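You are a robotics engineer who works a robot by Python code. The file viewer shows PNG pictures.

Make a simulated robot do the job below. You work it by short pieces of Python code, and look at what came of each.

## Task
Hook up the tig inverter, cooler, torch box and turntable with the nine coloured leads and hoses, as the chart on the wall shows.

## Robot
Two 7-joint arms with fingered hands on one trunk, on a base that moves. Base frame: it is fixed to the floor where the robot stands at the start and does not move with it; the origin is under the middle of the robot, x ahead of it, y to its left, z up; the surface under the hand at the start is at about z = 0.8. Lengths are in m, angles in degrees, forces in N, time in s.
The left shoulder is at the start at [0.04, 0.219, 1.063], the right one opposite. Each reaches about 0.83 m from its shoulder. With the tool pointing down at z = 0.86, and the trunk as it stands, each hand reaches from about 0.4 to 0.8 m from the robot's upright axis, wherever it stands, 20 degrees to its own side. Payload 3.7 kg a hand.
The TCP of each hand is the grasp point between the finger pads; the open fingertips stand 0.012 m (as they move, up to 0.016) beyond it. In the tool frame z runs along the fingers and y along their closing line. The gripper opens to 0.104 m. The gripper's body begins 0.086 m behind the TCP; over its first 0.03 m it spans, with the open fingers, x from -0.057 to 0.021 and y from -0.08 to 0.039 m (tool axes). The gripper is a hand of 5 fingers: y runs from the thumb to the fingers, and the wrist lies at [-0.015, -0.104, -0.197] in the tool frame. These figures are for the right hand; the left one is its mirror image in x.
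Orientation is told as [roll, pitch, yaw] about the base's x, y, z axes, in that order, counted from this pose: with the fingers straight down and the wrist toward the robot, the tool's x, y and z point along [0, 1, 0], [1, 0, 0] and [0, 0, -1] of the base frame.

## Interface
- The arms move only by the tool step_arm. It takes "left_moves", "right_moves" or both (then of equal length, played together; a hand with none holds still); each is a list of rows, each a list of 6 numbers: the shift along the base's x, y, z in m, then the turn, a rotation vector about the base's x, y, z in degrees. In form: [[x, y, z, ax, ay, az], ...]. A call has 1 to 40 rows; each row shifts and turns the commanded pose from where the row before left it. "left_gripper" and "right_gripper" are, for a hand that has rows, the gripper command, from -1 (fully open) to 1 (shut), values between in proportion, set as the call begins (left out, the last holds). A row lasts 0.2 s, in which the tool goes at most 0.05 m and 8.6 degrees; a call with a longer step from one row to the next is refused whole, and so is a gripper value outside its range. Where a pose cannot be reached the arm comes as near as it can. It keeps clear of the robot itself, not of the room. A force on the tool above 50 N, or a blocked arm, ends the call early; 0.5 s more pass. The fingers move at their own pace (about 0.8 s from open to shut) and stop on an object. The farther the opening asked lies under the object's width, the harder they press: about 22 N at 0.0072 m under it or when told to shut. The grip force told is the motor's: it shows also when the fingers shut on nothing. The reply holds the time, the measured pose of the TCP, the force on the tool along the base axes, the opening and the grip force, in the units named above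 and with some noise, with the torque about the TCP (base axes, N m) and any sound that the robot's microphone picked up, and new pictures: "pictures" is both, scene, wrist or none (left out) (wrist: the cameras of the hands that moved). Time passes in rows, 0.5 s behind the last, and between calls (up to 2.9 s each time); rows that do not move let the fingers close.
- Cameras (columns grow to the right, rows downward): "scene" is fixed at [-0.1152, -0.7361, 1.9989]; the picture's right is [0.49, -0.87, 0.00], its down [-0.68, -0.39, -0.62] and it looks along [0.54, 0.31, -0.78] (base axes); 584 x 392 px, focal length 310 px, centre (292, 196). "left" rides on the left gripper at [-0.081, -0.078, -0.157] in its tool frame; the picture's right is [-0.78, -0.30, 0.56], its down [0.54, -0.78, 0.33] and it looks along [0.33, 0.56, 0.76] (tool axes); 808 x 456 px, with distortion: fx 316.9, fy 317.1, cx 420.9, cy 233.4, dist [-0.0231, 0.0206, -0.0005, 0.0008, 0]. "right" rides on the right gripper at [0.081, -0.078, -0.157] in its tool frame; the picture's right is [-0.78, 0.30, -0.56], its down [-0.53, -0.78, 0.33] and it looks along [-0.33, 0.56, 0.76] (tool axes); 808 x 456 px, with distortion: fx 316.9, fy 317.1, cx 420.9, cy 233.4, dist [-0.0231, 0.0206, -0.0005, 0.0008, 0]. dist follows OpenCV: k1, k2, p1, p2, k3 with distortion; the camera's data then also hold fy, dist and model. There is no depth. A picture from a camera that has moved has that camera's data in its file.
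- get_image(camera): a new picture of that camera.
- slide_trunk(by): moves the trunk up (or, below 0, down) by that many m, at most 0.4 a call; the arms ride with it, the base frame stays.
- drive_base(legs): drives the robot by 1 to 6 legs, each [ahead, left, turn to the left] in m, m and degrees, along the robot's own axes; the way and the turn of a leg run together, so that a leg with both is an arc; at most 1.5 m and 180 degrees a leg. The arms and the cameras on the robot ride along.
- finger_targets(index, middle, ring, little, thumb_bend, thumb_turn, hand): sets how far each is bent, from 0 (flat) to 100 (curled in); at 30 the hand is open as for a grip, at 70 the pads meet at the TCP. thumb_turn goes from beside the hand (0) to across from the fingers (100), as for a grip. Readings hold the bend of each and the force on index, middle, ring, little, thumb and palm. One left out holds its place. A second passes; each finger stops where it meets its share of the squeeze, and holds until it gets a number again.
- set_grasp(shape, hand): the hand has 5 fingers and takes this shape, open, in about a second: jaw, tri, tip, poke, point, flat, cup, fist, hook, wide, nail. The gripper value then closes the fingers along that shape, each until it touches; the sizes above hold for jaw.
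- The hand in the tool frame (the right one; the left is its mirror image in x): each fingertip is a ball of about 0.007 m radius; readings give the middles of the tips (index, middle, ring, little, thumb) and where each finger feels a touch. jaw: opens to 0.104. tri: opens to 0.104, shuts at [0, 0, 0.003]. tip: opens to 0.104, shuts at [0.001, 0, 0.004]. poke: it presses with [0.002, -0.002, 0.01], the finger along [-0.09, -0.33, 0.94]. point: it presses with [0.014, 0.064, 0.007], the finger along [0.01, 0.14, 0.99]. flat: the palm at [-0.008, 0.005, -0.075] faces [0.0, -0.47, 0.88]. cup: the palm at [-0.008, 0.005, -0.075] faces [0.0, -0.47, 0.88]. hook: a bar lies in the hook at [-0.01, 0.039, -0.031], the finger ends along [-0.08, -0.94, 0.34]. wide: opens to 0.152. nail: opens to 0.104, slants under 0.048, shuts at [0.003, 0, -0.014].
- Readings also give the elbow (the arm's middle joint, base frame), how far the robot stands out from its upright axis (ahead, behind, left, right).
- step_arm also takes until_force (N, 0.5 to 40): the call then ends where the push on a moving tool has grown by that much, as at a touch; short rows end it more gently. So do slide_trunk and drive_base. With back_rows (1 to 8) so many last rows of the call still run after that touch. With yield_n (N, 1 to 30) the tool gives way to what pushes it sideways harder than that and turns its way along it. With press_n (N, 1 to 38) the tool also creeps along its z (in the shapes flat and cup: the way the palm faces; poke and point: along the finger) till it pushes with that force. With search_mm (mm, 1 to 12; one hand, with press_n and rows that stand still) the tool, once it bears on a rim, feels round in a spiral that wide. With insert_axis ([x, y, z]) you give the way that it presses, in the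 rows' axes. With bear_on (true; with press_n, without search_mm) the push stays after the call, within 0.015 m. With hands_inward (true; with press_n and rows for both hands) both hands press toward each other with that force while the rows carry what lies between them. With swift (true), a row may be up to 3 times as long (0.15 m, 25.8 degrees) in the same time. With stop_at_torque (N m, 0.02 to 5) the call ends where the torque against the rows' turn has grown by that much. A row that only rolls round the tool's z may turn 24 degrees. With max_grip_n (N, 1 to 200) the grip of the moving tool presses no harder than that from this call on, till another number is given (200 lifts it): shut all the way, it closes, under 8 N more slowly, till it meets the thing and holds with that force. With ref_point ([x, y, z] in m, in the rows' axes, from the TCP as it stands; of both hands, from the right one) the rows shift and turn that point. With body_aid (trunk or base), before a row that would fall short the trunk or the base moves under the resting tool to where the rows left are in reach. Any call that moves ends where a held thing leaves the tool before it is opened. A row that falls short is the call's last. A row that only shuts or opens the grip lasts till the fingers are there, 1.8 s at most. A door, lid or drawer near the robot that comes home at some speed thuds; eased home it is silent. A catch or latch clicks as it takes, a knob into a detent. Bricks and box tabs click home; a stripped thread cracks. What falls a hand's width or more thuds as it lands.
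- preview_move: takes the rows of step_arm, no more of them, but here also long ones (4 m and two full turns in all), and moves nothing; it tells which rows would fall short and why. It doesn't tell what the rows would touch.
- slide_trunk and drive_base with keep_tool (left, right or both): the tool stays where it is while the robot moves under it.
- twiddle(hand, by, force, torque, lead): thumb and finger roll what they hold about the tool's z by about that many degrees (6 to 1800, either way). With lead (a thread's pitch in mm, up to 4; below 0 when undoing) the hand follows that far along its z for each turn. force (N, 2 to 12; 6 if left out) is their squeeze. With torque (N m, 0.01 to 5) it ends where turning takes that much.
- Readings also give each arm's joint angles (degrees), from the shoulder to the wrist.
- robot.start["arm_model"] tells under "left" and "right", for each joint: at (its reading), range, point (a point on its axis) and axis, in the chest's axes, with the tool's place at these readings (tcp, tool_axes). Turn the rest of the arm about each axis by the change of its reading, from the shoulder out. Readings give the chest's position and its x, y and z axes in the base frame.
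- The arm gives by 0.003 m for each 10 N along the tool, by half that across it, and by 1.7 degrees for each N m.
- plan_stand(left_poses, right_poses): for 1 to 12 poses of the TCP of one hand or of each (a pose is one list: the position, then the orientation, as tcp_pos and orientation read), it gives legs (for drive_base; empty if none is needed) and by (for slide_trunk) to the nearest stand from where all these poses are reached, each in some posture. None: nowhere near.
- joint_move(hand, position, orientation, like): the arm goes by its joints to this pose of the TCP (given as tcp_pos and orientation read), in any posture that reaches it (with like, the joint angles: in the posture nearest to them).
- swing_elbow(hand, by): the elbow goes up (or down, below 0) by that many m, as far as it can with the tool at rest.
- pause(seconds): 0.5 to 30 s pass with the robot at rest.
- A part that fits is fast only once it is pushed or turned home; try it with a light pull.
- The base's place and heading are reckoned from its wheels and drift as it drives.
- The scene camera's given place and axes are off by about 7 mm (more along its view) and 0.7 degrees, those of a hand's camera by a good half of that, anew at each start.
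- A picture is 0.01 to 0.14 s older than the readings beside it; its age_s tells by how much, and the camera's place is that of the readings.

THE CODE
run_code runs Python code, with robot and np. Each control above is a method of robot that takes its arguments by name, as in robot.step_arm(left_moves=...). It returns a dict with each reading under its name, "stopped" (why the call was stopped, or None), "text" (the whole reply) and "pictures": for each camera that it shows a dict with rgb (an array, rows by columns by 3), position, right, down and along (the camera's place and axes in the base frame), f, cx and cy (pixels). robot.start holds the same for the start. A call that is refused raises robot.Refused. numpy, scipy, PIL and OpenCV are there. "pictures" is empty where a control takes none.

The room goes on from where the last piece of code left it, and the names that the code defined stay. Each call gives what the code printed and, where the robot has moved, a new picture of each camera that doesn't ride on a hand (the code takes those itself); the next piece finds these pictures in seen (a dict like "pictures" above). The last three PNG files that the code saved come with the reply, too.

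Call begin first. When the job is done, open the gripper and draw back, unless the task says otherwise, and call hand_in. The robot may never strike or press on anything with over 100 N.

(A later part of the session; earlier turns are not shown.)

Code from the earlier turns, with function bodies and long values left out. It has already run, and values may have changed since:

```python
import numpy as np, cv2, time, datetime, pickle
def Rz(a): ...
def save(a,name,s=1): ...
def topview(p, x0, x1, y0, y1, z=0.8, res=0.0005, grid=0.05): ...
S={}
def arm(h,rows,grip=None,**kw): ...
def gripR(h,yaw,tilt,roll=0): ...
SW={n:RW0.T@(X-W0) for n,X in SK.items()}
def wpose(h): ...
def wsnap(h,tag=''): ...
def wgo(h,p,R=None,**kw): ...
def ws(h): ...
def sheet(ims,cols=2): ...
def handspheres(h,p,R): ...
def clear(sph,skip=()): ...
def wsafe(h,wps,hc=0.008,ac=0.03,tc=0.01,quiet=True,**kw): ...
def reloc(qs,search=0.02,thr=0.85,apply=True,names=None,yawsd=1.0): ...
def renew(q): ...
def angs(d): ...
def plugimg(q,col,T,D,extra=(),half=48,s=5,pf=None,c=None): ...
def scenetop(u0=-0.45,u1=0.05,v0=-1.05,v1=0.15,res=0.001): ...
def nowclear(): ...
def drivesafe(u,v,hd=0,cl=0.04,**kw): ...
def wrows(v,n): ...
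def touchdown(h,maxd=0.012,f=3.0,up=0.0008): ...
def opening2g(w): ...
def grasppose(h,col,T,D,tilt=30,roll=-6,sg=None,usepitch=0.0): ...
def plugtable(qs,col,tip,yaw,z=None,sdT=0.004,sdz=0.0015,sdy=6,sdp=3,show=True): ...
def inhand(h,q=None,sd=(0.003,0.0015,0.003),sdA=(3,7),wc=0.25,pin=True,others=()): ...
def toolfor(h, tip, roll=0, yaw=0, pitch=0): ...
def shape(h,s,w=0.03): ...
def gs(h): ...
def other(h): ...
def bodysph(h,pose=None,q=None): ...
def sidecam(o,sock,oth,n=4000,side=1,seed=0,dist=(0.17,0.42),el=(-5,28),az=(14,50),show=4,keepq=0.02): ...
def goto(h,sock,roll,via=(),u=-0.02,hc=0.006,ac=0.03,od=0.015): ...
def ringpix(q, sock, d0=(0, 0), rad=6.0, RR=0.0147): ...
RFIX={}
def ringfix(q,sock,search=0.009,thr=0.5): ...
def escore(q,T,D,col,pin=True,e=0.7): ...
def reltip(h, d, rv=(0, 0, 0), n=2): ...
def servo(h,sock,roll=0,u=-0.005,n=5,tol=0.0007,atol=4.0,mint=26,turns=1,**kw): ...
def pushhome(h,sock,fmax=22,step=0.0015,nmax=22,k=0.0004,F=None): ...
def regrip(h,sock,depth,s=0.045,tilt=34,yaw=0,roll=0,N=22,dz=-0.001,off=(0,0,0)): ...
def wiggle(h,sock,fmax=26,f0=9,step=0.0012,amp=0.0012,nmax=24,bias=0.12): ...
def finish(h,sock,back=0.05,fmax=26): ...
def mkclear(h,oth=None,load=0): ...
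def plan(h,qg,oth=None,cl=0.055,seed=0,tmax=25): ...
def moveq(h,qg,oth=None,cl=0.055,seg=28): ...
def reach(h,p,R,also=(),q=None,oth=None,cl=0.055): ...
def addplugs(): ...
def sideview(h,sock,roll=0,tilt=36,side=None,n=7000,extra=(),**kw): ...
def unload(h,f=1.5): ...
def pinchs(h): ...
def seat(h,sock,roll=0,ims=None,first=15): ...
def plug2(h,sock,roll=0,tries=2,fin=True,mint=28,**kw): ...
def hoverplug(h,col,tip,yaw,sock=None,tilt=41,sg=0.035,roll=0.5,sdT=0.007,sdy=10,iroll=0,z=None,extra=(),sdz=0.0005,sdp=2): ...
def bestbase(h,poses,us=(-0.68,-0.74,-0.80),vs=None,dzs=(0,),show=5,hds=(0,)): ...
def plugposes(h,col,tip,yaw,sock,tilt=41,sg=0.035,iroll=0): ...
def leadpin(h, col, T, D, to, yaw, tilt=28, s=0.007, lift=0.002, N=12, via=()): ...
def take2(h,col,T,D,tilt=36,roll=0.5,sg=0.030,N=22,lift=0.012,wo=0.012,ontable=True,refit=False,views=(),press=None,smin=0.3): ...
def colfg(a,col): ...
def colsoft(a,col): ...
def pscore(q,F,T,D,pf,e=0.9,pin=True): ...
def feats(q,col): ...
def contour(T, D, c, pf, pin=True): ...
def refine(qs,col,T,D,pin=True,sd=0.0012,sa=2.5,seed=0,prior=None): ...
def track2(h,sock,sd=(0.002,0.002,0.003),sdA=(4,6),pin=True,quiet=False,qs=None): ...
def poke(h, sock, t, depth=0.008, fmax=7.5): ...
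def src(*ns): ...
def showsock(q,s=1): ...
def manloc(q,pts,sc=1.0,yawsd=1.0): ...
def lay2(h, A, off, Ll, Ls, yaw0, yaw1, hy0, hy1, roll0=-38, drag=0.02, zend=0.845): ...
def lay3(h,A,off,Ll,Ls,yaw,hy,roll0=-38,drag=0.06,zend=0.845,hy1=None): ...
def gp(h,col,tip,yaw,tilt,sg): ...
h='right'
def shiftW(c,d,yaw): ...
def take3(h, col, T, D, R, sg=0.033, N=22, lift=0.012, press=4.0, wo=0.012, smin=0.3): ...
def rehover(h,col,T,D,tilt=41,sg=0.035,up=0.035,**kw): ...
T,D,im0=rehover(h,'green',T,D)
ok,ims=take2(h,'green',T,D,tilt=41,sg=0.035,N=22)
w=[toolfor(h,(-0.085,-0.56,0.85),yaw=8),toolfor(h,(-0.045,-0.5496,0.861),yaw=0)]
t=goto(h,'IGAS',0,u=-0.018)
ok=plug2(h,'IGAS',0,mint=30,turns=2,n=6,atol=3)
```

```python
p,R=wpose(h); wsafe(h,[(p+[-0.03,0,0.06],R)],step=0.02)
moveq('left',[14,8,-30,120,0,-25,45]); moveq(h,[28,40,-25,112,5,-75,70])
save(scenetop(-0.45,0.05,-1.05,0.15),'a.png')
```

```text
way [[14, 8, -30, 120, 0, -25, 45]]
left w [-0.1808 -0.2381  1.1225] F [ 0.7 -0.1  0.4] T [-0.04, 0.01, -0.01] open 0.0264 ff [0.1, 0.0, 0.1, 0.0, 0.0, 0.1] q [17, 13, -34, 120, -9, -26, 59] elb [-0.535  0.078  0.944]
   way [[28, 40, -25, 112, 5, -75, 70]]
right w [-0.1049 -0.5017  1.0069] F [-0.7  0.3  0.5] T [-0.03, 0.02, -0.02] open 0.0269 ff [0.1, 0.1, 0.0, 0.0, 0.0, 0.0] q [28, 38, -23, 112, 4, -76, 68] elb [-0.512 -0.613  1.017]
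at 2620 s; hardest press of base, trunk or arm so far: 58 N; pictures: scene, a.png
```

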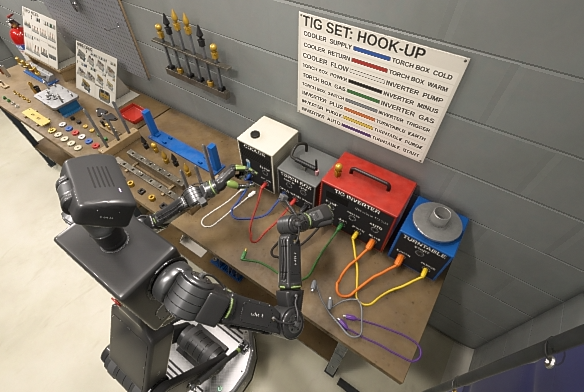

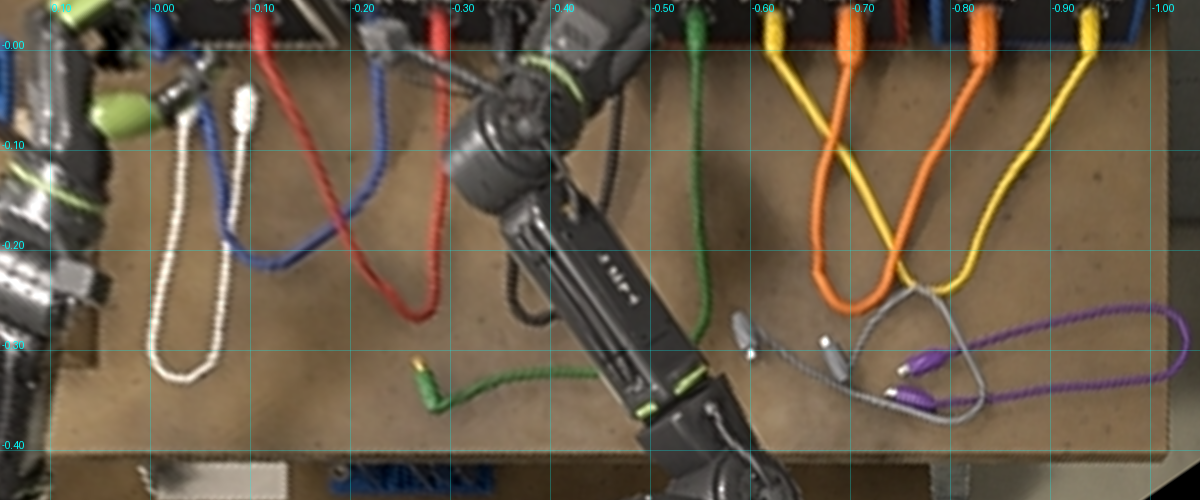

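```python
for hh in('left','right'):
    ps=plugposes(hh,'green',(-0.307,-0.266),22,'TGAS',sg=0.035); print(hh,[clear(handspheres(hh,*x)) for x in ps])
    vs=np.arange(-0.62,-0.4,0.05) if hh=='left' else np.arange(-0.2,0.11,0.05)
    print(' all'); o=bestbase(hh,ps,us=(-0.70,-0.75,-0.8),vs=vs,dzs=(0,),show=3)
    print(' pick'); o=bestbase(hh,ps[:2],us=(-0.75,-0.8,-0.86,-0.92),vs=vs,dzs=(0,-0.06),show=3)
    print(' plug'); o=bestbase(hh,ps[3:],us=(-0.68,-0.74),vs=vs,dzs=(0,),show=3)
```

```text
left [(0.071, 'curl', 'table'), (0.011, 'curl', 'table'), (0.103, 'knuck', 'table'), (0.063, 'thumb', 'torch'), (0.019, 'thumb', 'torch')]
 all
   24.7 base -0.70 -0.62 dz 0.00 hd 0 margin 17 arm 0.087 trunk -0.055 [-14, -6, -2, 124, -55, -87, 117]
   20.0 base -0.75 -0.62 dz 0.00 hd 0 margin 13 arm 0.088 trunk -0.057 [-4, -6, -1, 116, -55, -88, 116]
   18.1 base -0.70 -0.57 dz 0.00 hd 0 margin 14 arm 0.087 trunk -0.072 [-13, -8, -11, 123, -62, -91, 121]
 pick
   42.2 base -0.86 -0.57 dz 0.00 hd 0 margin 15 arm 0.108 trunk 0.137 [81, 29, -122, 92, 48, -99, -157]
   41.7 base -0.86 -0.52 dz 0.00 hd 0 margin 14 arm 0.108 trunk 0.122 [81, 21, -122, 88, 53, -101, -154]
   41.1 base -0.86 -0.57 dz -0.06 hd 0 margin 14 arm 0.108 trunk 0.148 [91, 30, -124, 99, 54, -101, -158]
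 plug
   47.4 base -0.74 -0.62 dz 0.00 hd 0 margin 21 arm 0.088 trunk 0.050 [42, 0, -10, 66, -38, -77, 112]
   44.6 base -0.68 -0.62 dz 0.00 hd 0 margin 21 arm 0.086 trunk 0.026 [30, -1, -8, 85, -39, -83, 106]
   43.2 base -0.74 -0.57 dz 0.00 hd 0 margin 16 arm 0.088 trunk 0.041 [43, -4, -14, 63, -40, -80, 117]
right [(0.07, 'knuck', 'table'), (0.01, 'knuck', 'table'), (0.103, 'knuck', 'table'), (0.063, 'thumb', 'torch'), (0.019, 'thumb', 'torch')]
 all
   42.0 base -0.70 0.10 dz 0.00 hd 0 margin 14 arm 0.096 trunk 0.045 [-32, 18, 17, 130, -1, -54, 87]
   39.0 base -0.75 -0.00 dz 0.00 hd 0 margin 14 arm 0.098 trunk 0.021 [-19, 13, -4, 129, -22, -66, 96]
   37.1 base -0.70 0.05 dz 0.00 hd 0 margin 11 arm 0.097 trunk 0.030 [-31, 15, 7, 133, -13, -58, 93]
 pick
   55.8 base -0.86 0.05 dz -0.06 hd 0 margin 28 arm 0.137 trunk 0.042 [6, 18, 0, 116, -8, -75, 87]
   55.7 base -0.92 0.05 dz 0.00 hd 0 margin 38 arm 0.140 trunk 0.041 [12, 16, -4, 96, -12, -62, 91]
   55.7 base -0.92 0.05 dz -0.06 hd 0 margin 39 arm 0.137 trunk 0.052 [16, 18, -3, 103, -8, -72, 87]
 plug
   56.8 base -0.68 -0.00 dz 0.00 hd 0 margin 28 arm 0.097 trunk 0.046 [30, 6, -3, 85, -33, -78, 101]
   56.5 base -0.68 0.05 dz 0.00 hd 0 margin 32 arm 0.096 trunk 0.058 [30, 9, 2, 84, -28, -75, 98]
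   56.1 base -0.68 0.10 dz 0.00 hd 0 margin 30 arm 0.095 trunk 0.058 [32, 7, 14, 81, -29, -68, 88]
at 2620 s; hardest press of base, trunk or arm so far: 58 N; pictures: none, as the robot has not moved
```

```python
src('wchest','bodysph','trunksph')
```

```text
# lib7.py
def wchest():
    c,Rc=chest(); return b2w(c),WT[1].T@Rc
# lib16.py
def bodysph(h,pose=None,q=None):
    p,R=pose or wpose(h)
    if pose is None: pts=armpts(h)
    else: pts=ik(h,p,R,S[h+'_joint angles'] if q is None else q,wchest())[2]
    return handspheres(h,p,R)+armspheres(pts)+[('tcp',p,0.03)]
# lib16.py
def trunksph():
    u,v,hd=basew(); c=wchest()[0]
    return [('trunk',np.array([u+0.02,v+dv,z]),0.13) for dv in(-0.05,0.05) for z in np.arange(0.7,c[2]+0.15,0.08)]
at 2620 s; hardest press of base, trunk or arm so far: 58 N; pictures: none, as the robot has not moved
```

```python
import contextlib
@contextlib.contextmanager
def atbase(u,v,hd=0,dz=0):
    g=globals(); w0,b0=g['wchest'],g['basew']; c,Rc=w0(); u0,v0,h0=b0(); Q=Rz(hd-h0)
    C=(np.array([u,v,0])+Q@(c-[u0,v0,0])+[0,0,dz],Q@Rc); g['wchest']=lambda:C; g['basew']=lambda:(u,v,hd)
    try: yield
    finally: g['wchest'],g['basew']=w0,b0
def simside(h,sock,u,v,hd=0,q=(30,6,-3,85,-33,-78,101),tilt=39,n=4000,**kw):
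    with atbase(u,v,hd):
        oth=[]
        for du,tl in((-0.05,tilt+5),(-0.012,tilt),(-0.02,tilt-8)): oth+=bodysph(h,(SW[sock]+[du,0,0.003],gripR(h,0,tl,0)),q)
        print(u,v,hd); return sidecam(other(h),sock,oth,n=n,side=1 if h=='right' else -1,show=3,keepq=0,**kw)
for u,v in[(-0.68,-0.10),(-0.68,0.0),(-0.75,-0.05)]: cs=simside('right','TGAS',u,v,az=(14,42),el=(-5,35))
```

```text
-0.68 -0.1 0
   side -27.6 d 0.33 el 7 az 39 [652. 149.] cl 0.051 0.050 tcp [-0.22 -0.28  0.91] [22, 7, -52, 88, -135, 31, -43]
   side -28.9 d 0.33 el 13 az 36 [669. 112.] cl 0.057 0.053 tcp [-0.23 -0.25  0.91] [19, 5, -39, 92, 47, -52, 115]
   side -37.0 d 0.40 el 24 az 20 [676. 149.] cl 0.038 0.050 tcp [-0.05 -0.17  1.16] [91, 25, -101, 71, 15, 33, -2]
-0.68 0.0 0
   side -35.8 d 0.36 el 15 az 15 [527. 344.] cl 0.046 0.046 tcp [-0.11 -0.19  0.95] [97, -7, -137, 65, -6, 15, -36]
   side -37.0 d 0.40 el 24 az 20 [676. 149.] cl 0.038 0.045 tcp [-0.05 -0.17  1.16] [79, 10, -78, 62, -27, 28, 24]
   side -37.4 d 0.40 el 27 az 16 [652. 108.] cl 0.044 0.062 tcp [ 0.   -0.16  1.16] [81, 3, -74, 47, -37, 32, 37]
-0.75 -0.05 0
   side -24.5 d 0.27 el 2 az 31 [716. 278.] cl 0.042 0.053 tcp [-0.18 -0.3   0.89] [55, -10, -74, 37, -75, 28, -59]
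   side -27.6 d 0.33 el 7 az 39 [652. 149.] cl 0.051 0.047 tcp [-0.22 -0.28  0.91] [63, 2, -104, 64, -42, -6, -83]
   side -27.7 d 0.32 el 4 az 35 [608. 178.] cl 0.030 0.058 tcp [-0.19 -0.27  0.9 ] [44, -3, -69, 51, -76, 9, -90]
at 2620 s; hardest press of base, trunk or arm so far: 58 N; pictures: none, as the robot has not moved
```

```python
drivesafe(-0.86,-0.20,0); moveq('left',[34,10,-12,125,-5,-5,20]); drivesafe(-0.86,-0.04,0)
T,D,q=hoverplug(h,'green',(-0.307,-0.266),22,None,sg=0.035,sdT=0.012,sdy=15)
```

```text
drive clearance (0.101, 'right tcp', 'inv')
base [-0.863 -0.198  0.127]
   way [[34, 10, -12, 125, -5, -5, 20]]
left w [-0.382  -0.0835  1.4133] F [-0.4  0.3  0.2] T [-0.03, 0.01, -0.01] open 0.0264 ff [0.0, 0.1, 0.1, 0.0, 0.0, 0.1] q [35, 12, -13, 125, -25, -6, 42] elb [-0.63   0.082  0.991]
drive clearance (0.188, 'right tcp', 'table')
base [-0.857 -0.038 -0.173]
   q [8, 19, -19, 114, -18, -79, 105] margin 30 arm 0.139 other 0.289 trunk 0.040
   way [[8, 19, -19, 114, -18, -79, 105]]
right w [-0.3383 -0.2794  0.9011] F [ 0.2  0.4 -0.5] T [0.01, 0.0, -0.02] open 0.0269 ff [0.1, 0.0, 0.1, 0.0, 0.0, 0.0] q [8, 18, -19, 114, -18, -79, 103] elb [-0.762 -0.349  0.938]
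reloc: too few rings 1
green tip [-0.3094 -0.2587  0.809 ] yaw 21.9 pitch 1.8 score 0.65
at 2633 s; hardest press of base, trunk or arm so far: 58 N; pictures: scene, a.png
```

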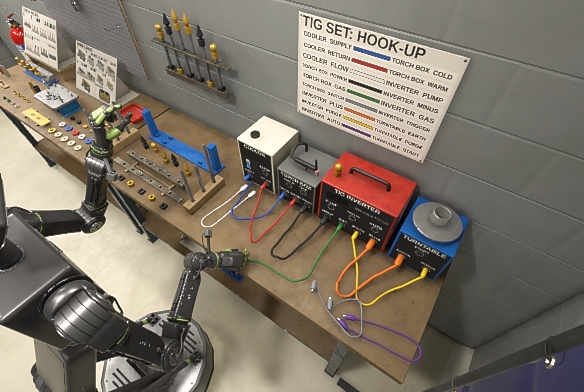

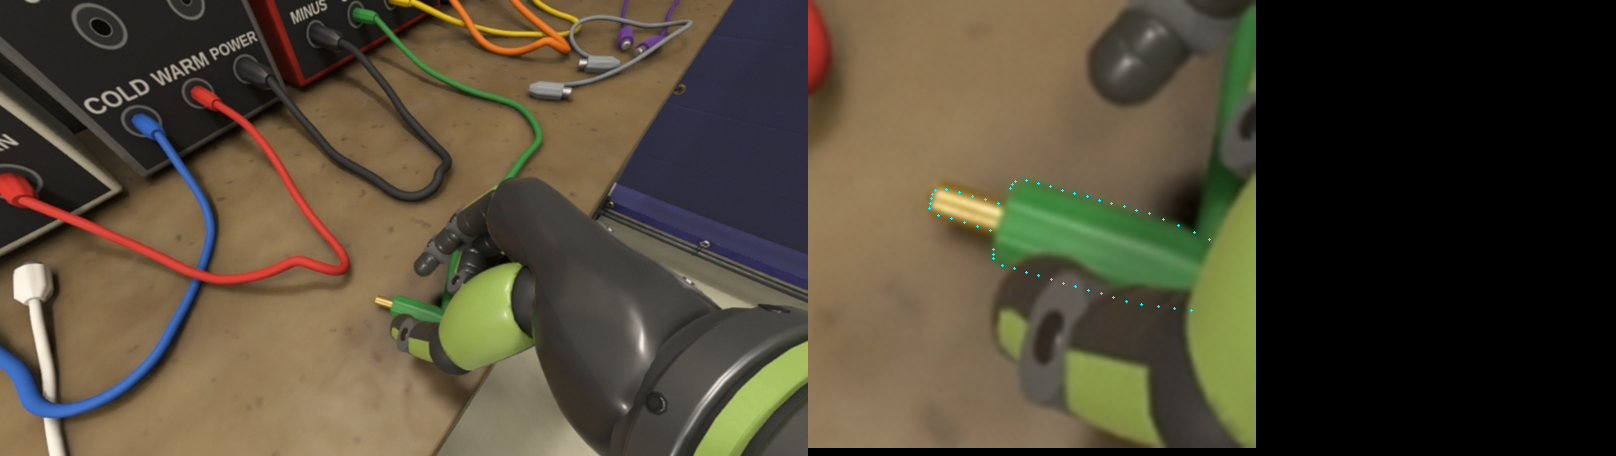

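```python
T,D,im0=rehover(h,'green',T,D)
ok,ims=take2(h,'green',T,D,tilt=41,sg=0.035,N=22); print(ok); save(sheet([im0]+ims,3),'a.png')
```

```text
green tip [-0.3099 -0.2601  0.8091] yaw 19.8 pitch 1.6 score 1.06
   centring 1.9 mm, s off 0.1, fit 0.90
STOPPED: stopped in row 8 (right hand): the force on the tool changed by as much as was asked; the commanded pose now lies on the row's line, as far along as the tool got
touch True tips low [0.8029 0.8393 0.8033]
STOPPED: stopped in row 3 (right hand): the held thing left the tool; the commanded pose is now the measured one
   pressed 4.2 N [0.9, 0.0, 0.0, 0.1, 2.8, 0.1] [0.8019 0.803 ]
  open 0.0107 motor 21.6 ff [23.7, 0.0, 0.0, 0.0, 21.2, 0.0] tips [[1.2, 11.6, 3.6], [0.9, -11.9, 2.1]] touch [(0, [-1.1, -2.7, 0.0]), (4, [0.4, 5.4, 0.2])]
   gap 23.5 mm F [-0.17, -0.25, 3.61]
  open 0.0096 motor 10.4 ff [8.9, 0.1, 0.0, 0.0, 8.6, 0.0] tips [[0.8, 12.8, 4.3], [-0.5, -11.5, 3.5]] touch [(0, [-0.1, -3.7, -0.1]), (4, [2.2, 4.0, -0.9])]
inhand [ 0.0257 -0.0037  0.024 ] tilt 37.1 skew -7.9 moved mm [-0.5 -4.3 -3.3] score 0.83 gaps [12.  46.2 12.3] s [33.7 76.  31.9] | world tip [-0.3141 -0.2579  0.8214] yaw 27.5 pitch 4.0
True
at 2648 s; hardest press of base, trunk or arm so far: 58 N; pictures: scene, a.png
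```

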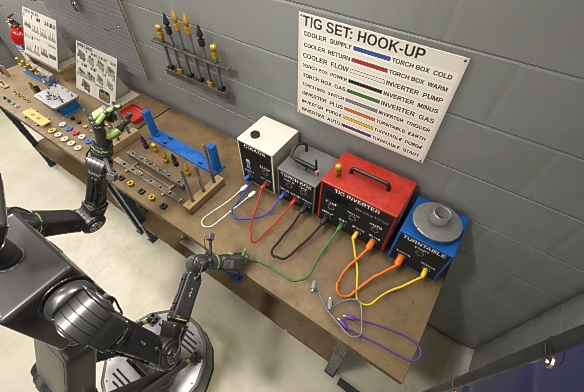

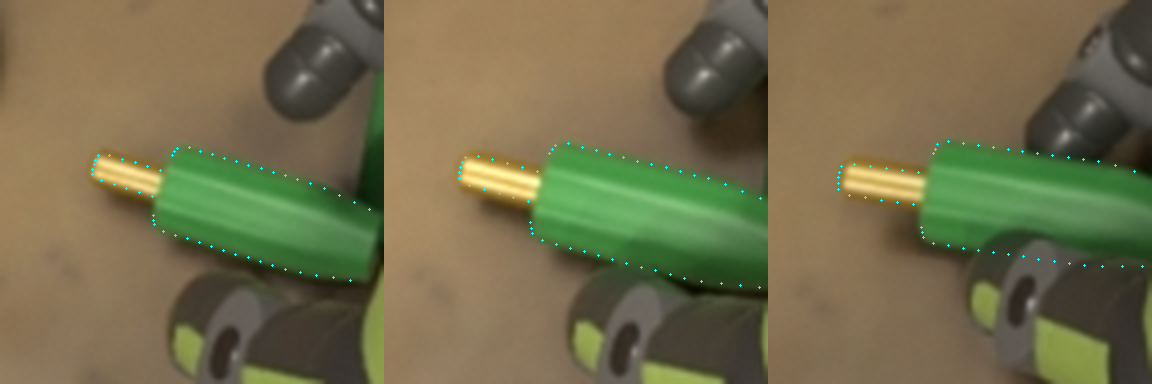

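```python
w=[toolfor(h,(-0.30,-0.28,0.88),yaw=22),toolfor(h,(-0.25,-0.32,0.925),yaw=10),toolfor(h,(-0.19,-0.347,0.937),yaw=0)]
wsafe(h,w,step=0.012,ang=4,quiet=False); gs(h)
drivesafe(-0.74,-0.04,0); q=wsnap(h); x=reloc([q]); q=renew(q)
q,T2,D2=inhand(h,sdA=(6,14)); save(sheet([q['rgb'],plugimg(q,'green',T2,D2,half=56,s=4)],2),'a.png')
```

```text
check right hand (0.038, 'knuck', 'table') arm (0.159, 'fore', 'table') tip (0.027, 'tcp', 'table') ikerr 0.000 margin 22 q2max 15 [37, 6, -15, 77, -33, -92, 114]
  open 0.0109 motor 10.2 ff [9.5, 0.1, 0.0, 0.1, 9.4, 0.0] tips [[1.0, 13.7, 4.1], [0.9, -12.3, 3.6]] touch [(0, [-1.4, -4.3, -0.5]), (4, [1.0, 5.3, 0.0])]
drive clearance (0.075, 'right tcp', 'p_POWER')
base [-0.737 -0.038 -0.073]
reloc n=3 rms 0.07 px  du -1.2 dv 4.5 mm yaw 0.09 dz 1.2 ['PUMP', 'SWITCH', 'TGAS']
inhand [ 0.031  -0.0083  0.0108] tilt 11.8 skew -15.4 moved mm [  5.3  -4.6 -13.3] score 0.78 gaps [13.  60.2 13.3] s [35.5 52.  28. ] | world tip [-0.0716 -0.3448  0.9499] yaw 9.0 pitch 24.5
at 2656 s; hardest press of base, trunk or arm so far: 58 N; pictures: scene, a.png
```

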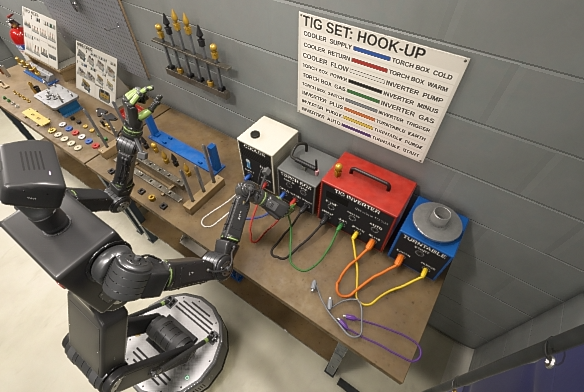

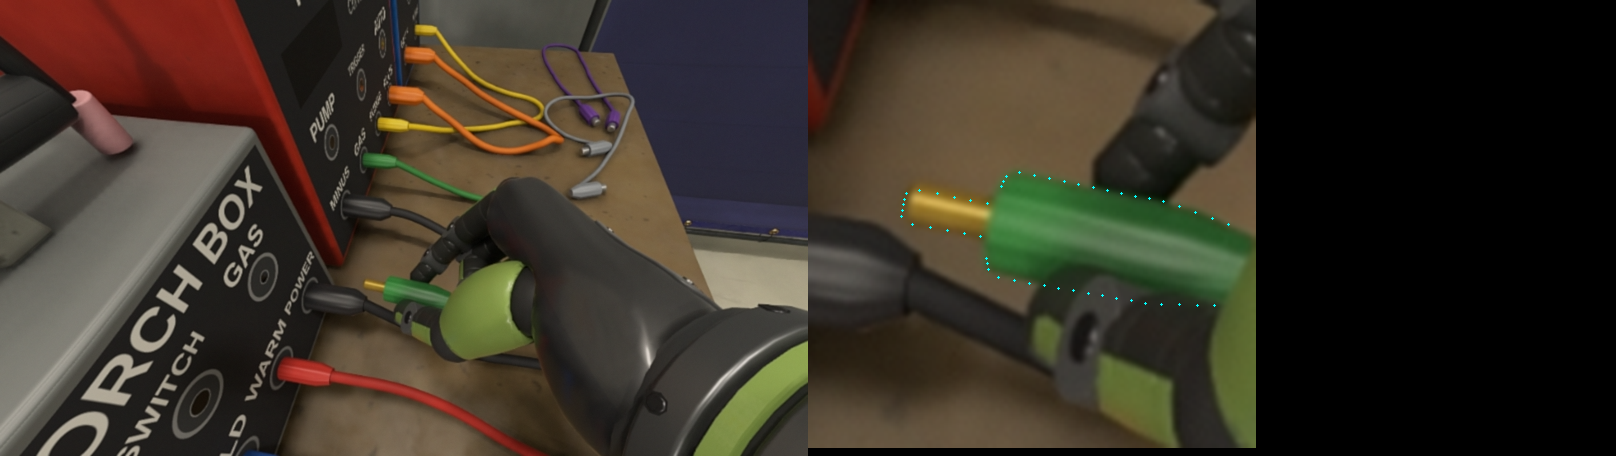

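```python
sideview(h,'TGAS',tilt=34,az=(14,42),el=(-5,35))
t=track2(h,'TGAS',sd=(0.004,0.004,0.008),sdA=(8,14)); save(sheet([t['qs'][0]['rgb'],t['qs'][1]['rgb']],1),'b.png'); save(t['im'],'a.png'); print(nowclear())
```

```text
side -30.2 d 0.31 el 8 az 38 [687. 114.] cl 0.065 0.045 tcp [-0.23 -0.28  0.93] [47, 2, -73, 65, -100, 21, -52]
   side -30.6 d 0.28 el 20 az 36 [720. 144.] cl 0.039 0.053 tcp [-0.18 -0.25  0.88] [42, -9, -46, 57, 36, -52, 112]
   side -32.1 d 0.32 el 4 az 35 [608. 178.] cl 0.030 0.051 tcp [-0.19 -0.27  0.9 ] [43, -2, -71, 55, -95, 8, -71]
no way found (ends 0.073 0.034)
no way found (ends 0.073 0.031)
no way found (ends 0.073 0.030)
no way found (ends 0.073 0.040)
Traceback (most recent call last):
  File "code287", line 1, in <module>
    sideview(h,'TGAS',tilt=34,az=(14,42),el=(-5,35))
    ~~~~~~~~^^^^^^^^^^^^^^^^^^^^^^^^^^^^^^^^^^^^^^^^
RuntimeError: no way found (ends 0.073 0.040)
at 2656 s; hardest press of base, trunk or arm so far: 58 N; pictures: none, as the robot has not moved
```

```python
def sidecands(h,sock,roll=0,tilt=36,n=9000,seed=1,show=14,**kw):
    o=other(h); q=S[h+'_joint angles']; oth=bodysph(h)
    for du,tl in((-0.05,tilt+5),(-0.012,tilt),(-0.02,tilt-10)): oth+=bodysph(h,(SW[sock]+[du,0,0.003],gripR(h,0,tl,roll)),q)
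    return sidecam(o,sock,oth,n=n,side=1 if o=='left' else -1,show=show,seed=seed,**kw)
cs=sidecands(h,'TGAS',tilt=34,az=(10,45),el=(-5,38),dist=(0.2,0.45))
for i,c in enumerate(cs[:14]):
    try: way=plan('left',c[3],tmax=5); print(i,'ok',[np.round(x).astype(int).tolist() for x in way])
    except RuntimeError as e: print(i,e)
```

```text
side -28.2 d 0.27 el 3 az 39 [705. 239.] cl 0.032 0.073 tcp [-0.18 -0.32  0.88] [52, -12, -80, 42, -108, 15, -31]
   side -30.6 d 0.29 el 12 az 32 [664. 163.] cl 0.030 0.048 tcp [-0.18 -0.27  0.89] [40, -10, -44, 50, 58, -37, 101]
   side -34.4 d 0.35 el -2 az 39 [648. 286.] cl 0.036 0.063 tcp [-0.21 -0.26  0.89] [33, -3, -57, 67, -139, 24, -11]
   side -34.5 d 0.35 el 7 az 42 [681. 136.] cl 0.062 0.061 tcp [-0.25 -0.27  0.92] [33, 1, -60, 77, -136, 28, -32]
   side -35.0 d 0.35 el 2 az 36 [471. 218.] cl 0.034 0.045 tcp [-0.15 -0.25  0.93] [43, -8, -72, 42, 64, 22, 126]
   side -35.4 d 0.36 el 1 az 41 [599. 187.] cl 0.063 0.055 tcp [-0.22 -0.26  0.93] [48, 4, -87, 71, -45, -13, -87]
   side -35.9 d 0.36 el 4 az 34 [569. 303.] cl 0.077 0.048 tcp [-0.17 -0.24  0.93] [44, 2, -65, 73, -142, 31, 18]
   side -36.0 d 0.38 el -1 az 40 [667. 388.] cl 0.059 0.057 tcp [-0.24 -0.24  0.9 ] [45, 7, -73, 80, -126, 32, 25]
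   side -36.9 d 0.37 el -5 az 29 [476. 354.] cl 0.030 0.052 tcp [-0.11 -0.21  0.88] [37, -7, -48, 54, -148, 20, 7]
   side -38.0 d 0.38 el 2 az 38 [520. 311.] cl 0.054 0.055 tcp [-0.17 -0.22  0.91] [56, 4, -94, 72, -11, -32, -98]
   side -38.1 d 0.38 el 3 az 39 [544. 260.] cl 0.058 0.066 tcp [-0.19 -0.23  0.92] [52, 4, -91, 73, -23, -29, -102]
   side -38.5 d 0.36 el 17 az 41 [474. 341.] cl 0.058 0.045 tcp [-0.09 -0.2   0.97] [38, -9, -45, 48, 62, 17, 45]
   side -40.1 d 0.37 el 12 az 38 [618. 223.] cl 0.091 0.064 tcp [-0.22 -0.24  0.94] [41, 5, -64, 83, -149, 39, -2]
   side -40.5 d 0.40 el -2 az 42 [626. 365.] cl 0.051 0.063 tcp [-0.24 -0.24  0.89] [34, 3, -63, 82, -148, 36, 29]
0 no way found (ends 0.073 0.031)
1 no way found (ends 0.073 0.030)
2 no way found (ends 0.073 0.036)
3 no way found (ends 0.073 0.043)
4 no way found (ends 0.073 0.033)
5 no way found (ends 0.073 0.038)
6 no way found (ends 0.073 0.036)
7 no way found (ends 0.073 0.045)
8 no way found (ends 0.073 0.030)
9 ok [[20, 24, -46, 128, -5, -47, 97], [39, 12, -71, 98, -11, -58, -18], [56, 4, -94, 72, -11, -32, -98]]
10 no way found (ends 0.073 0.050)
11 no way found (ends 0.073 0.032)
12 no way found (ends 0.073 0.033)
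13 no way found (ends 0.073 0.051)
at 2656 s; hardest press of base, trunk or arm so far: 58 N; pictures: none, as the robot has not moved
```

```python
c=cs[9]; moveq('left',c[3]); wgo('left',c[1],c[2],step=0.02); RFIX.clear(); print(nowclear())
t=track2(h,'TGAS',sd=(0.004,0.004,0.008),sdA=(8,14)); save(sheet([t['qs'][0]['rgb'],t['qs'][1]['rgb']],1),'b.png'); save(t['im'],'a.png')
```

```text
way [[20, 24, -46, 128, -5, -47, 97], [39, 12, -71, 98, -11, -58, -18], [56, 4, -94, 72, -11, -32, -98]]
left w [-0.1675 -0.2172  0.9085] F [ 0.2  0.7 -0.4] T [0.01, 0.03, -0.02] open 0.0264 ff [0.0, 0.1, 0.1, 0.0, 0.1, 0.1] q [57, 4, -96, 73, -11, -33, -96] elb [-0.432  0.178  1.058]
{'left': ((0.053, 'fore', 'rod3'), (0.053, 'knuck', 'table')), 'right': ((0.154, 'upper', 'table'), (0.107, 'thumb', 'torch'))}
  off mm [-67.8  -5.2   0.8] yaw -6.0 pitch -2.6 fit 0.69 0.32 moved 15.5 pinch 0.9 rings 1.00 1.00 (0.9 1.0 mm) tilt 40/37
at 2676 s; hardest press of base, trunk or arm so far: 58 N; pictures: scene, b.png, a.png
```

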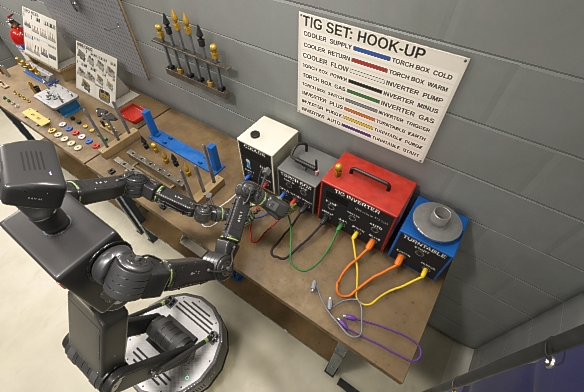

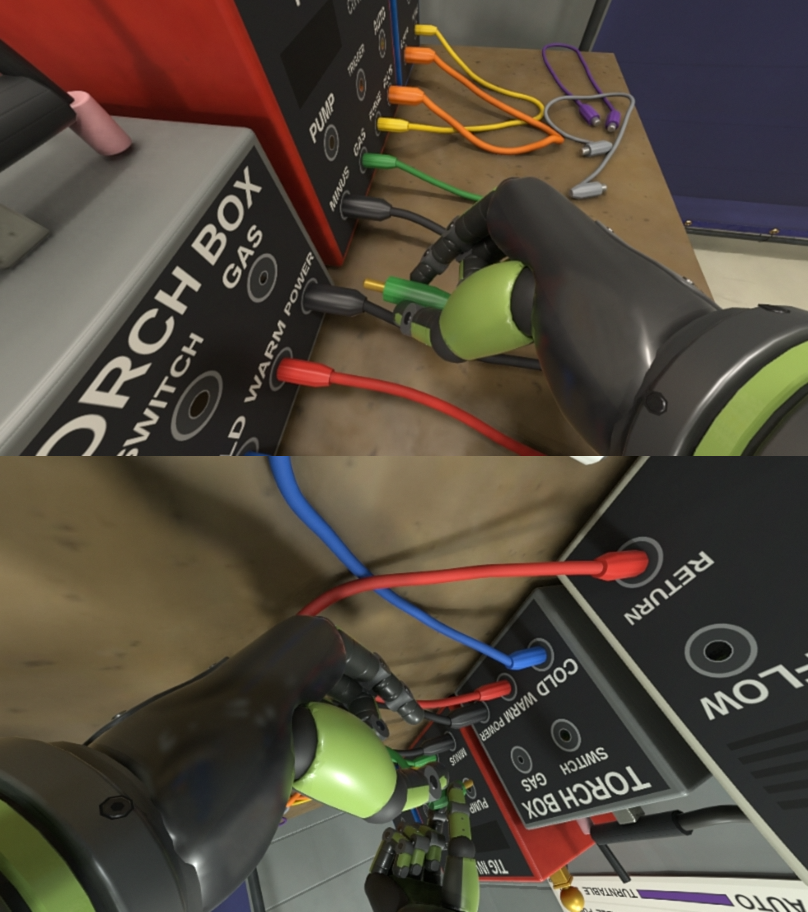

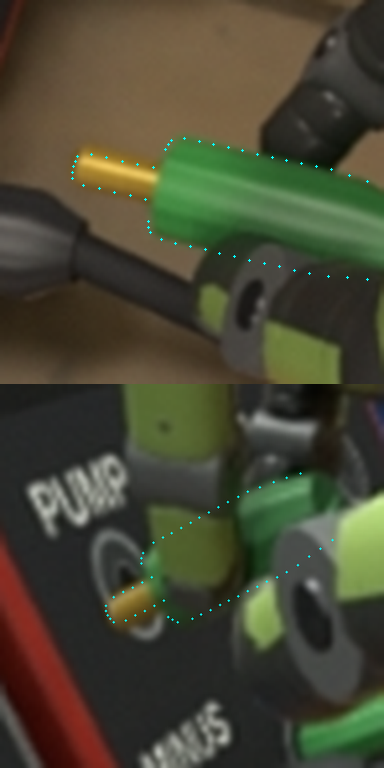

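```python
t=goto(h,'TGAS',0,u=-0.018,od=0.01); save(t['im'],'b.png')
ok=plug2(h,'TGAS',0,mint=30,turns=2,n=6,atol=3); print(ok)
```

```text
end posture [53, 7, -22, 49, -25, -75, 121] err 0.000 margin 24 clear (0.029, 'thumb', 'torch') (0.115, 'fore', 'cooler') other 0.071
  off mm [-19.3   2.2  -0.5] yaw 2.3 pitch -0.2 fit 0.80 0.37 moved 1.5 pinch 1.2 rings 1.00 1.00 (0.7 1.1 mm) tilt 40/40
   end clearance (0.027, 'thumb', 'torch')
  off mm [-19.4   2.3  -0.5] yaw 2.3 pitch -0.3 fit 0.80 0.37 moved 0.1 pinch 1.2 rings 1.00 1.00 (0.8 1.1 mm) tilt 40/40
  off mm [-4.4 -3.8  0.5] yaw -1.2 pitch 0.9 fit 0.87 0.38 moved 3.8 pinch 0.7 rings 0.97 0.94 (0.3 1.1 mm) tilt 39/40
  off mm [-4.8  2.4  0.1] yaw 1.1 pitch -0.2 fit 0.90 0.39 moved 2.5 pinch 0.9 rings 0.97 0.95 (1.3 1.1 mm) tilt 40/40
  off mm [-4.3  0.1 -0.3] yaw 1.5 pitch 0.4 fit 0.87 0.39 moved 1.0 pinch 0.9 rings 1.00 0.93 (0.5 1.0 mm) tilt 39/40
  off mm [ 7.6 -0.1  0.2] yaw 0.3 pitch 1.5 fit 0.66 0.24 moved 0.5 pinch 0.6 rings 0.91 0.81 (1.1 0.8 mm) tilt 38/39
   poke -1.0:0.1 0.5:-0.4 2.0:-2.0 3.5:-1.5 5.0:-0.5 6.5:-1.5 8.0:-3.0 9.5:-3.9 11.0:-3.0 lever [0.9 0.2] lat [0.4 0.3]
push 10.0:[-3, 1, 0] 9.5:[-5, 1, 0] 10.9:[-6, 1, 0] 11.4:[-7, 0, 0] 10.6:[-8, 0, 0] 12.9:[-10, 1, 0] 14.6:[-10, -1, 0] 15.5:[-8, 0, 0]heard: snap lat mm [0.9 0.8]
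pull (u mm, N) [(15.0, -3.7), (13.6, -0.5), (14.5, 1.9), (14.1, 4.1)]
DONE 12 TGAS
True
at 2709 s; hardest press of base, trunk or arm so far: 58 N; pictures: scene, b.png, a.png
```

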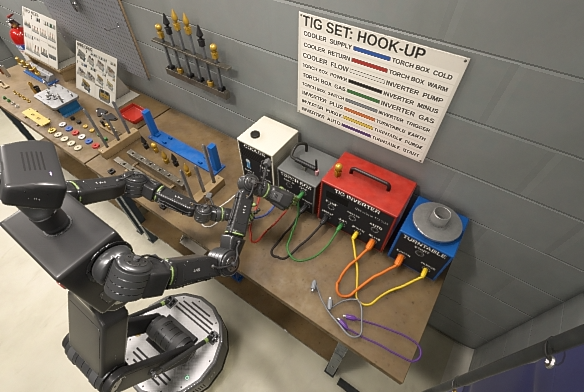

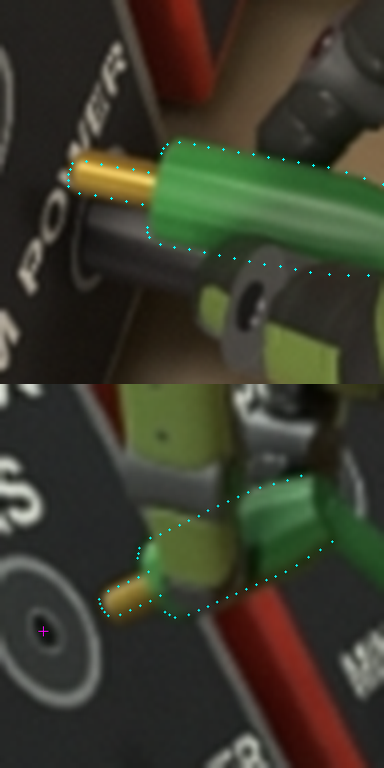

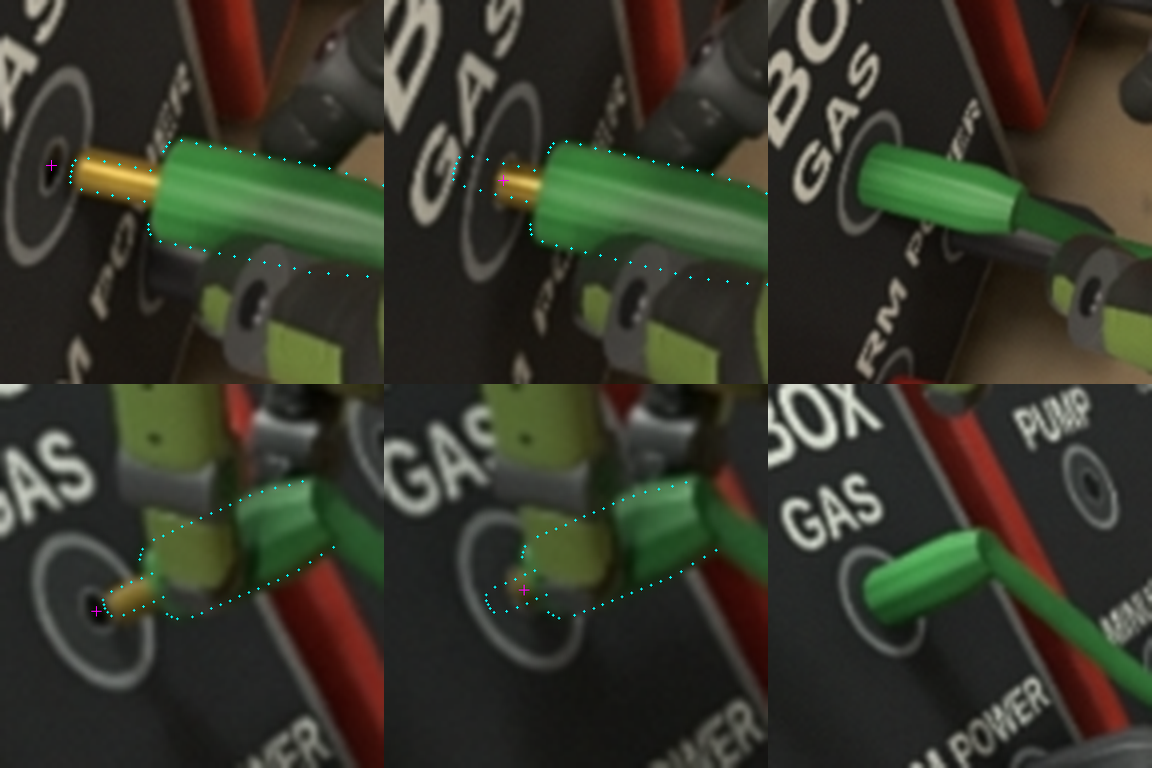

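```python
p,R=wpose(h); wsafe(h,[(p+[-0.03,0,0.05],R)],step=0.02)
moveq('left',[34,10,-12,125,-5,-15,30]); print(nowclear())
shape(h,'tri',0.03)
ps=[(np.array([-0.30,-0.035,0.88]),gripR(h,90,0)),(np.array([-0.31,-0.035,0.815]),gripR(h,90,0)),(np.array([-0.45,-0.035,0.80]),gripR(h,90,0)),(np.array([-0.55,-0.05,0.83]),gripR(h,90,0))]
print([clear(handspheres(h,*x)) for x in ps])
o=bestbase(h,ps,us=(-0.86,-0.92,-0.98,-1.04),vs=np.arange(-0.2,0.21,0.08),dzs=(0,-0.08),show=6)
```

```text
way [[46, 11, -81, 93, -2, -34, -76], [35, 21, -64, 110, 6, -37, -60], [37, 23, -43, 122, -30, -34, -9], [34, 10, -12, 125, -5, -15, 30]]
left w [-0.2275  0.0759  1.387 ] F [ 0.2 -0.1  0.4] T [0.02, 0.03, 0.03] open 0.0264 ff [0.0, 0.0, 0.0, 0.0, 0.1, 0.0] q [34, 10, -11, 125, -2, -15, 27] elb [-0.508  0.228  0.986]
{'left': ((0.084, 'upper', 'parts'), (0.151, 'wrist', 'rod3')), 'right': ((0.169, 'upper', 'table'), (0.128, 'thumb', 'torch'))}
[(0.084, 'cam', 'rod3'), (0.044, 'curl', 'table'), (0.047, 'curl', 'table'), (0.137, 'knuck', 'table')]
   55.5 base -0.98 0.12 dz 0.00 hd 0 margin 27 arm 0.135 trunk 0.088 [56, 14, -45, 54, 26, -61, 28]
   55.5 base -0.98 0.20 dz 0.00 hd 0 margin 28 arm 0.134 trunk 0.105 [55, 21, -42, 55, 33, -59, 20]
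   54.4 base -0.98 0.04 dz 0.00 hd 0 margin 26 arm 0.135 trunk 0.073 [60, 5, -54, 48, 25, -60, 38]
   49.9 base -0.92 -0.04 dz 0.00 hd 0 margin 21 arm 0.136 trunk 0.040 [54, 1, -54, 62, 15, -72, 48]
   49.9 base -0.92 0.04 dz 0.00 hd 0 margin 21 arm 0.136 trunk 0.057 [49, 11, -47, 72, 17, -72, 41]
   49.0 base -0.98 0.04 dz -0.08 hd 0 margin 21 arm 0.135 trunk 0.095 [67, 9, -56, 56, 31, -70, 39]
at 2725 s; hardest press of base, trunk or arm so far: 58 N; pictures: scene
```

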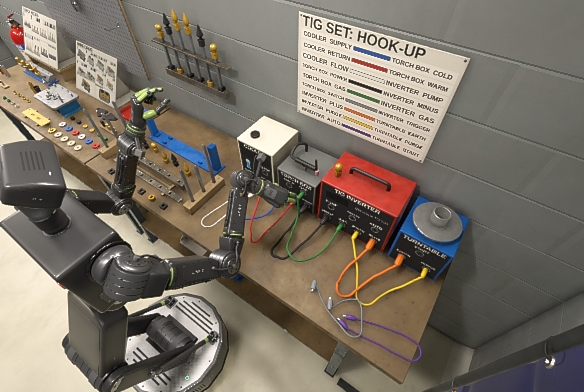

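```python
drivesafe(-0.96,-0.04,0); drivesafe(-0.96,0.05,0)
R=gripR(h,90,0); reach(h,np.array([-0.36,-0.06,0.93]),R,also=ps[1:]); q1=wsnap(h); x=reloc([q1]); q1=renew(q1)
save(showsock(q1),'b.png',1.3); save(topview(q1,-0.45,0.0,-0.25,0.12,z=0.803,res=0.0005),'a.png')
```

```text
drive clearance (0.094, 'right tcp', 'p_TGAS')
base [-0.967 -0.04  -0.158]
drive clearance (0.207, 'right tcp', 'table')
base [-0.962  0.056  0.742]
   q [48, 20, -45, 86, 22, -81, 41] margin 26 arm 0.142 other 0.232 trunk 0.079
   way [[48, 20, -45, 86, 22, -81, 41]]
right w [-0.3585 -0.0626  0.9293] F [ 0.5  0.  -0.9] T [0.0, 0.02, -0.02] open 0.0281 ff [0.1, 0.1, 0.0, 0.1, 0.0, 0.1] q [47, 18, -42, 86, 20, -82, 39] elb [-0.682 -0.252  1.036]
reloc: too few rings 1
at 2734 s; hardest press of base, trunk or arm so far: 58 N; pictures: scene, b.png, a.png
```

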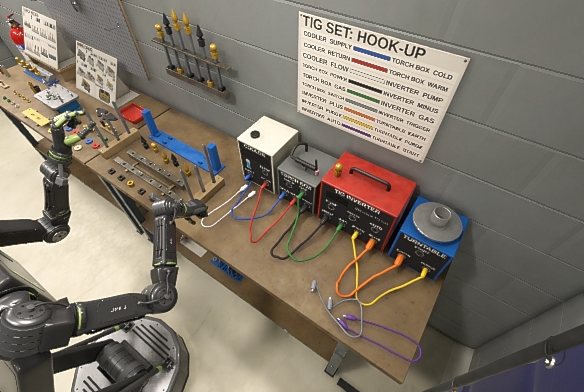

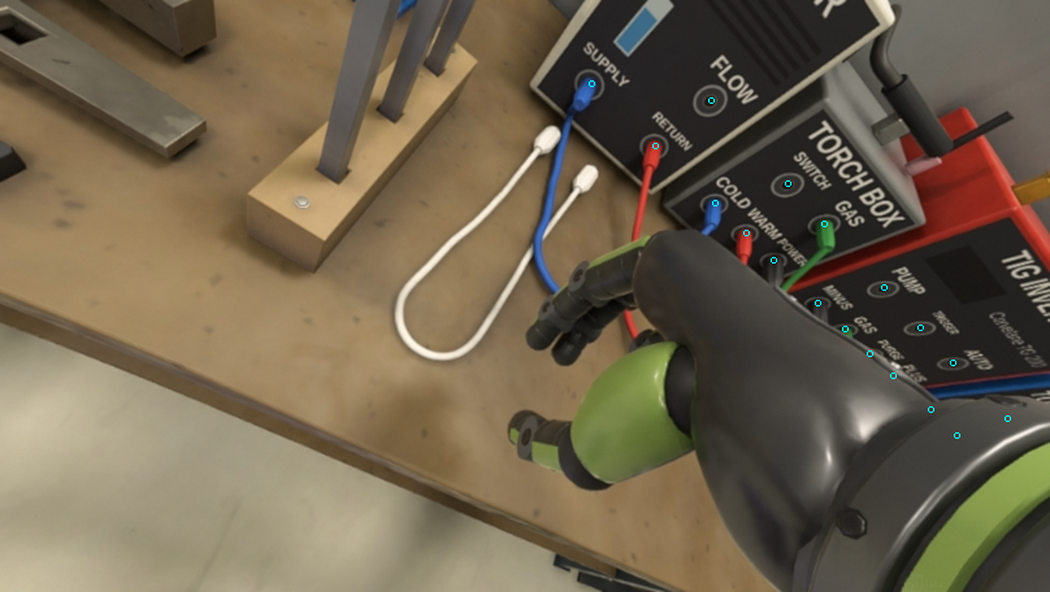

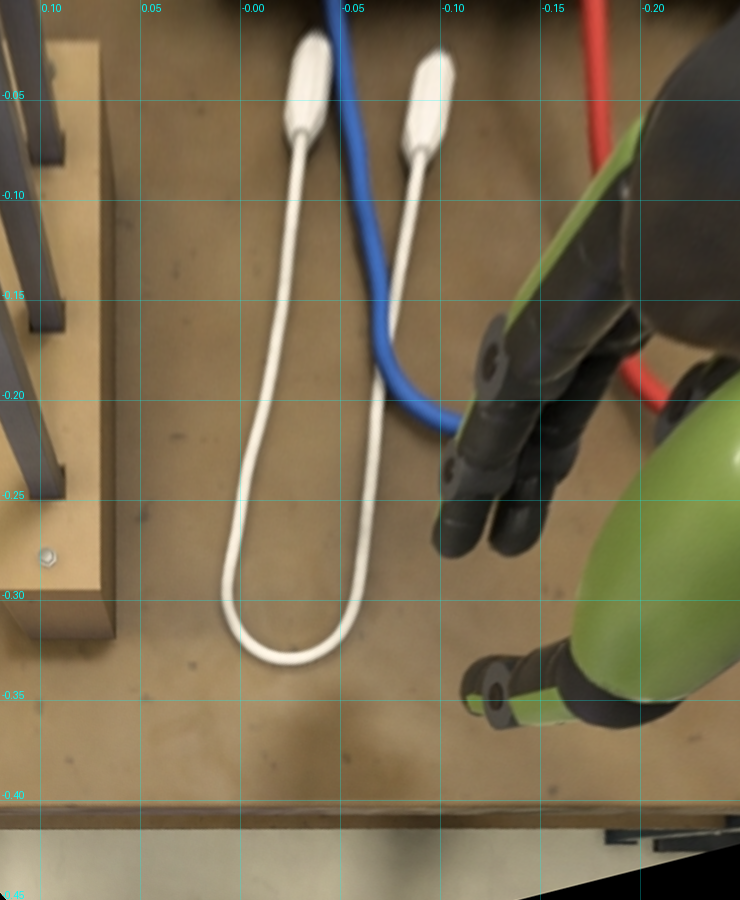

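```python
R=gripR(h,90,0,2); G=np.array([-0.327,-0.026,0.82])
wsafe(h,[(G+[0,0,0.04],R),(G,R)],step=0.012,tc=-1,grip=opening2g(0.03)); touchdown(h,0.014,f=2.0,up=0.0006); qa=wsnap(h)
arm(h,wrows([-0.006,0,0],8)+[[0]*6]*2); ws(h); qb=wsnap(h)
arm(h,wrows([-0.006,0,0],7)+[[0]*6]*2); ws(h); qc=wsnap(h)
save(sheet([qa['rgb'],qb['rgb'],qc['rgb']],2),'a.png')
```

```text
STOPPED: stopped in row 9 (right hand): the force on the tool changed by as much as was asked; the commanded pose now lies on the row's line, as far along as the tool got
touch True tips low [0.8016 0.8023 0.804 ]
right w [-0.3751 -0.0248  0.8137] F [-0.4  0.2  0.4] T [0.01, -0.01, 0.04] open 0.0296 ff [0.1, 0.0, 0.0, 0.0, 0.1, 0.1] q [39, 12, -46, 75, 12, -69, 42] elb [-0.709 -0.217  1.   ]
right w [-0.417  -0.0266  0.8123] F [ 1.5 -0.4  0.2] T [0.0, -0.03, 0.0] open 0.0299 ff [0.0, 0.1, 0.0, 0.1, 0.0, 0.1] q [33, 15, -46, 86, 9, -74, 45] elb [-0.736 -0.236  0.982]
at 2746 s; hardest press of base, trunk or arm so far: 58 N; pictures: scene, a.png
```

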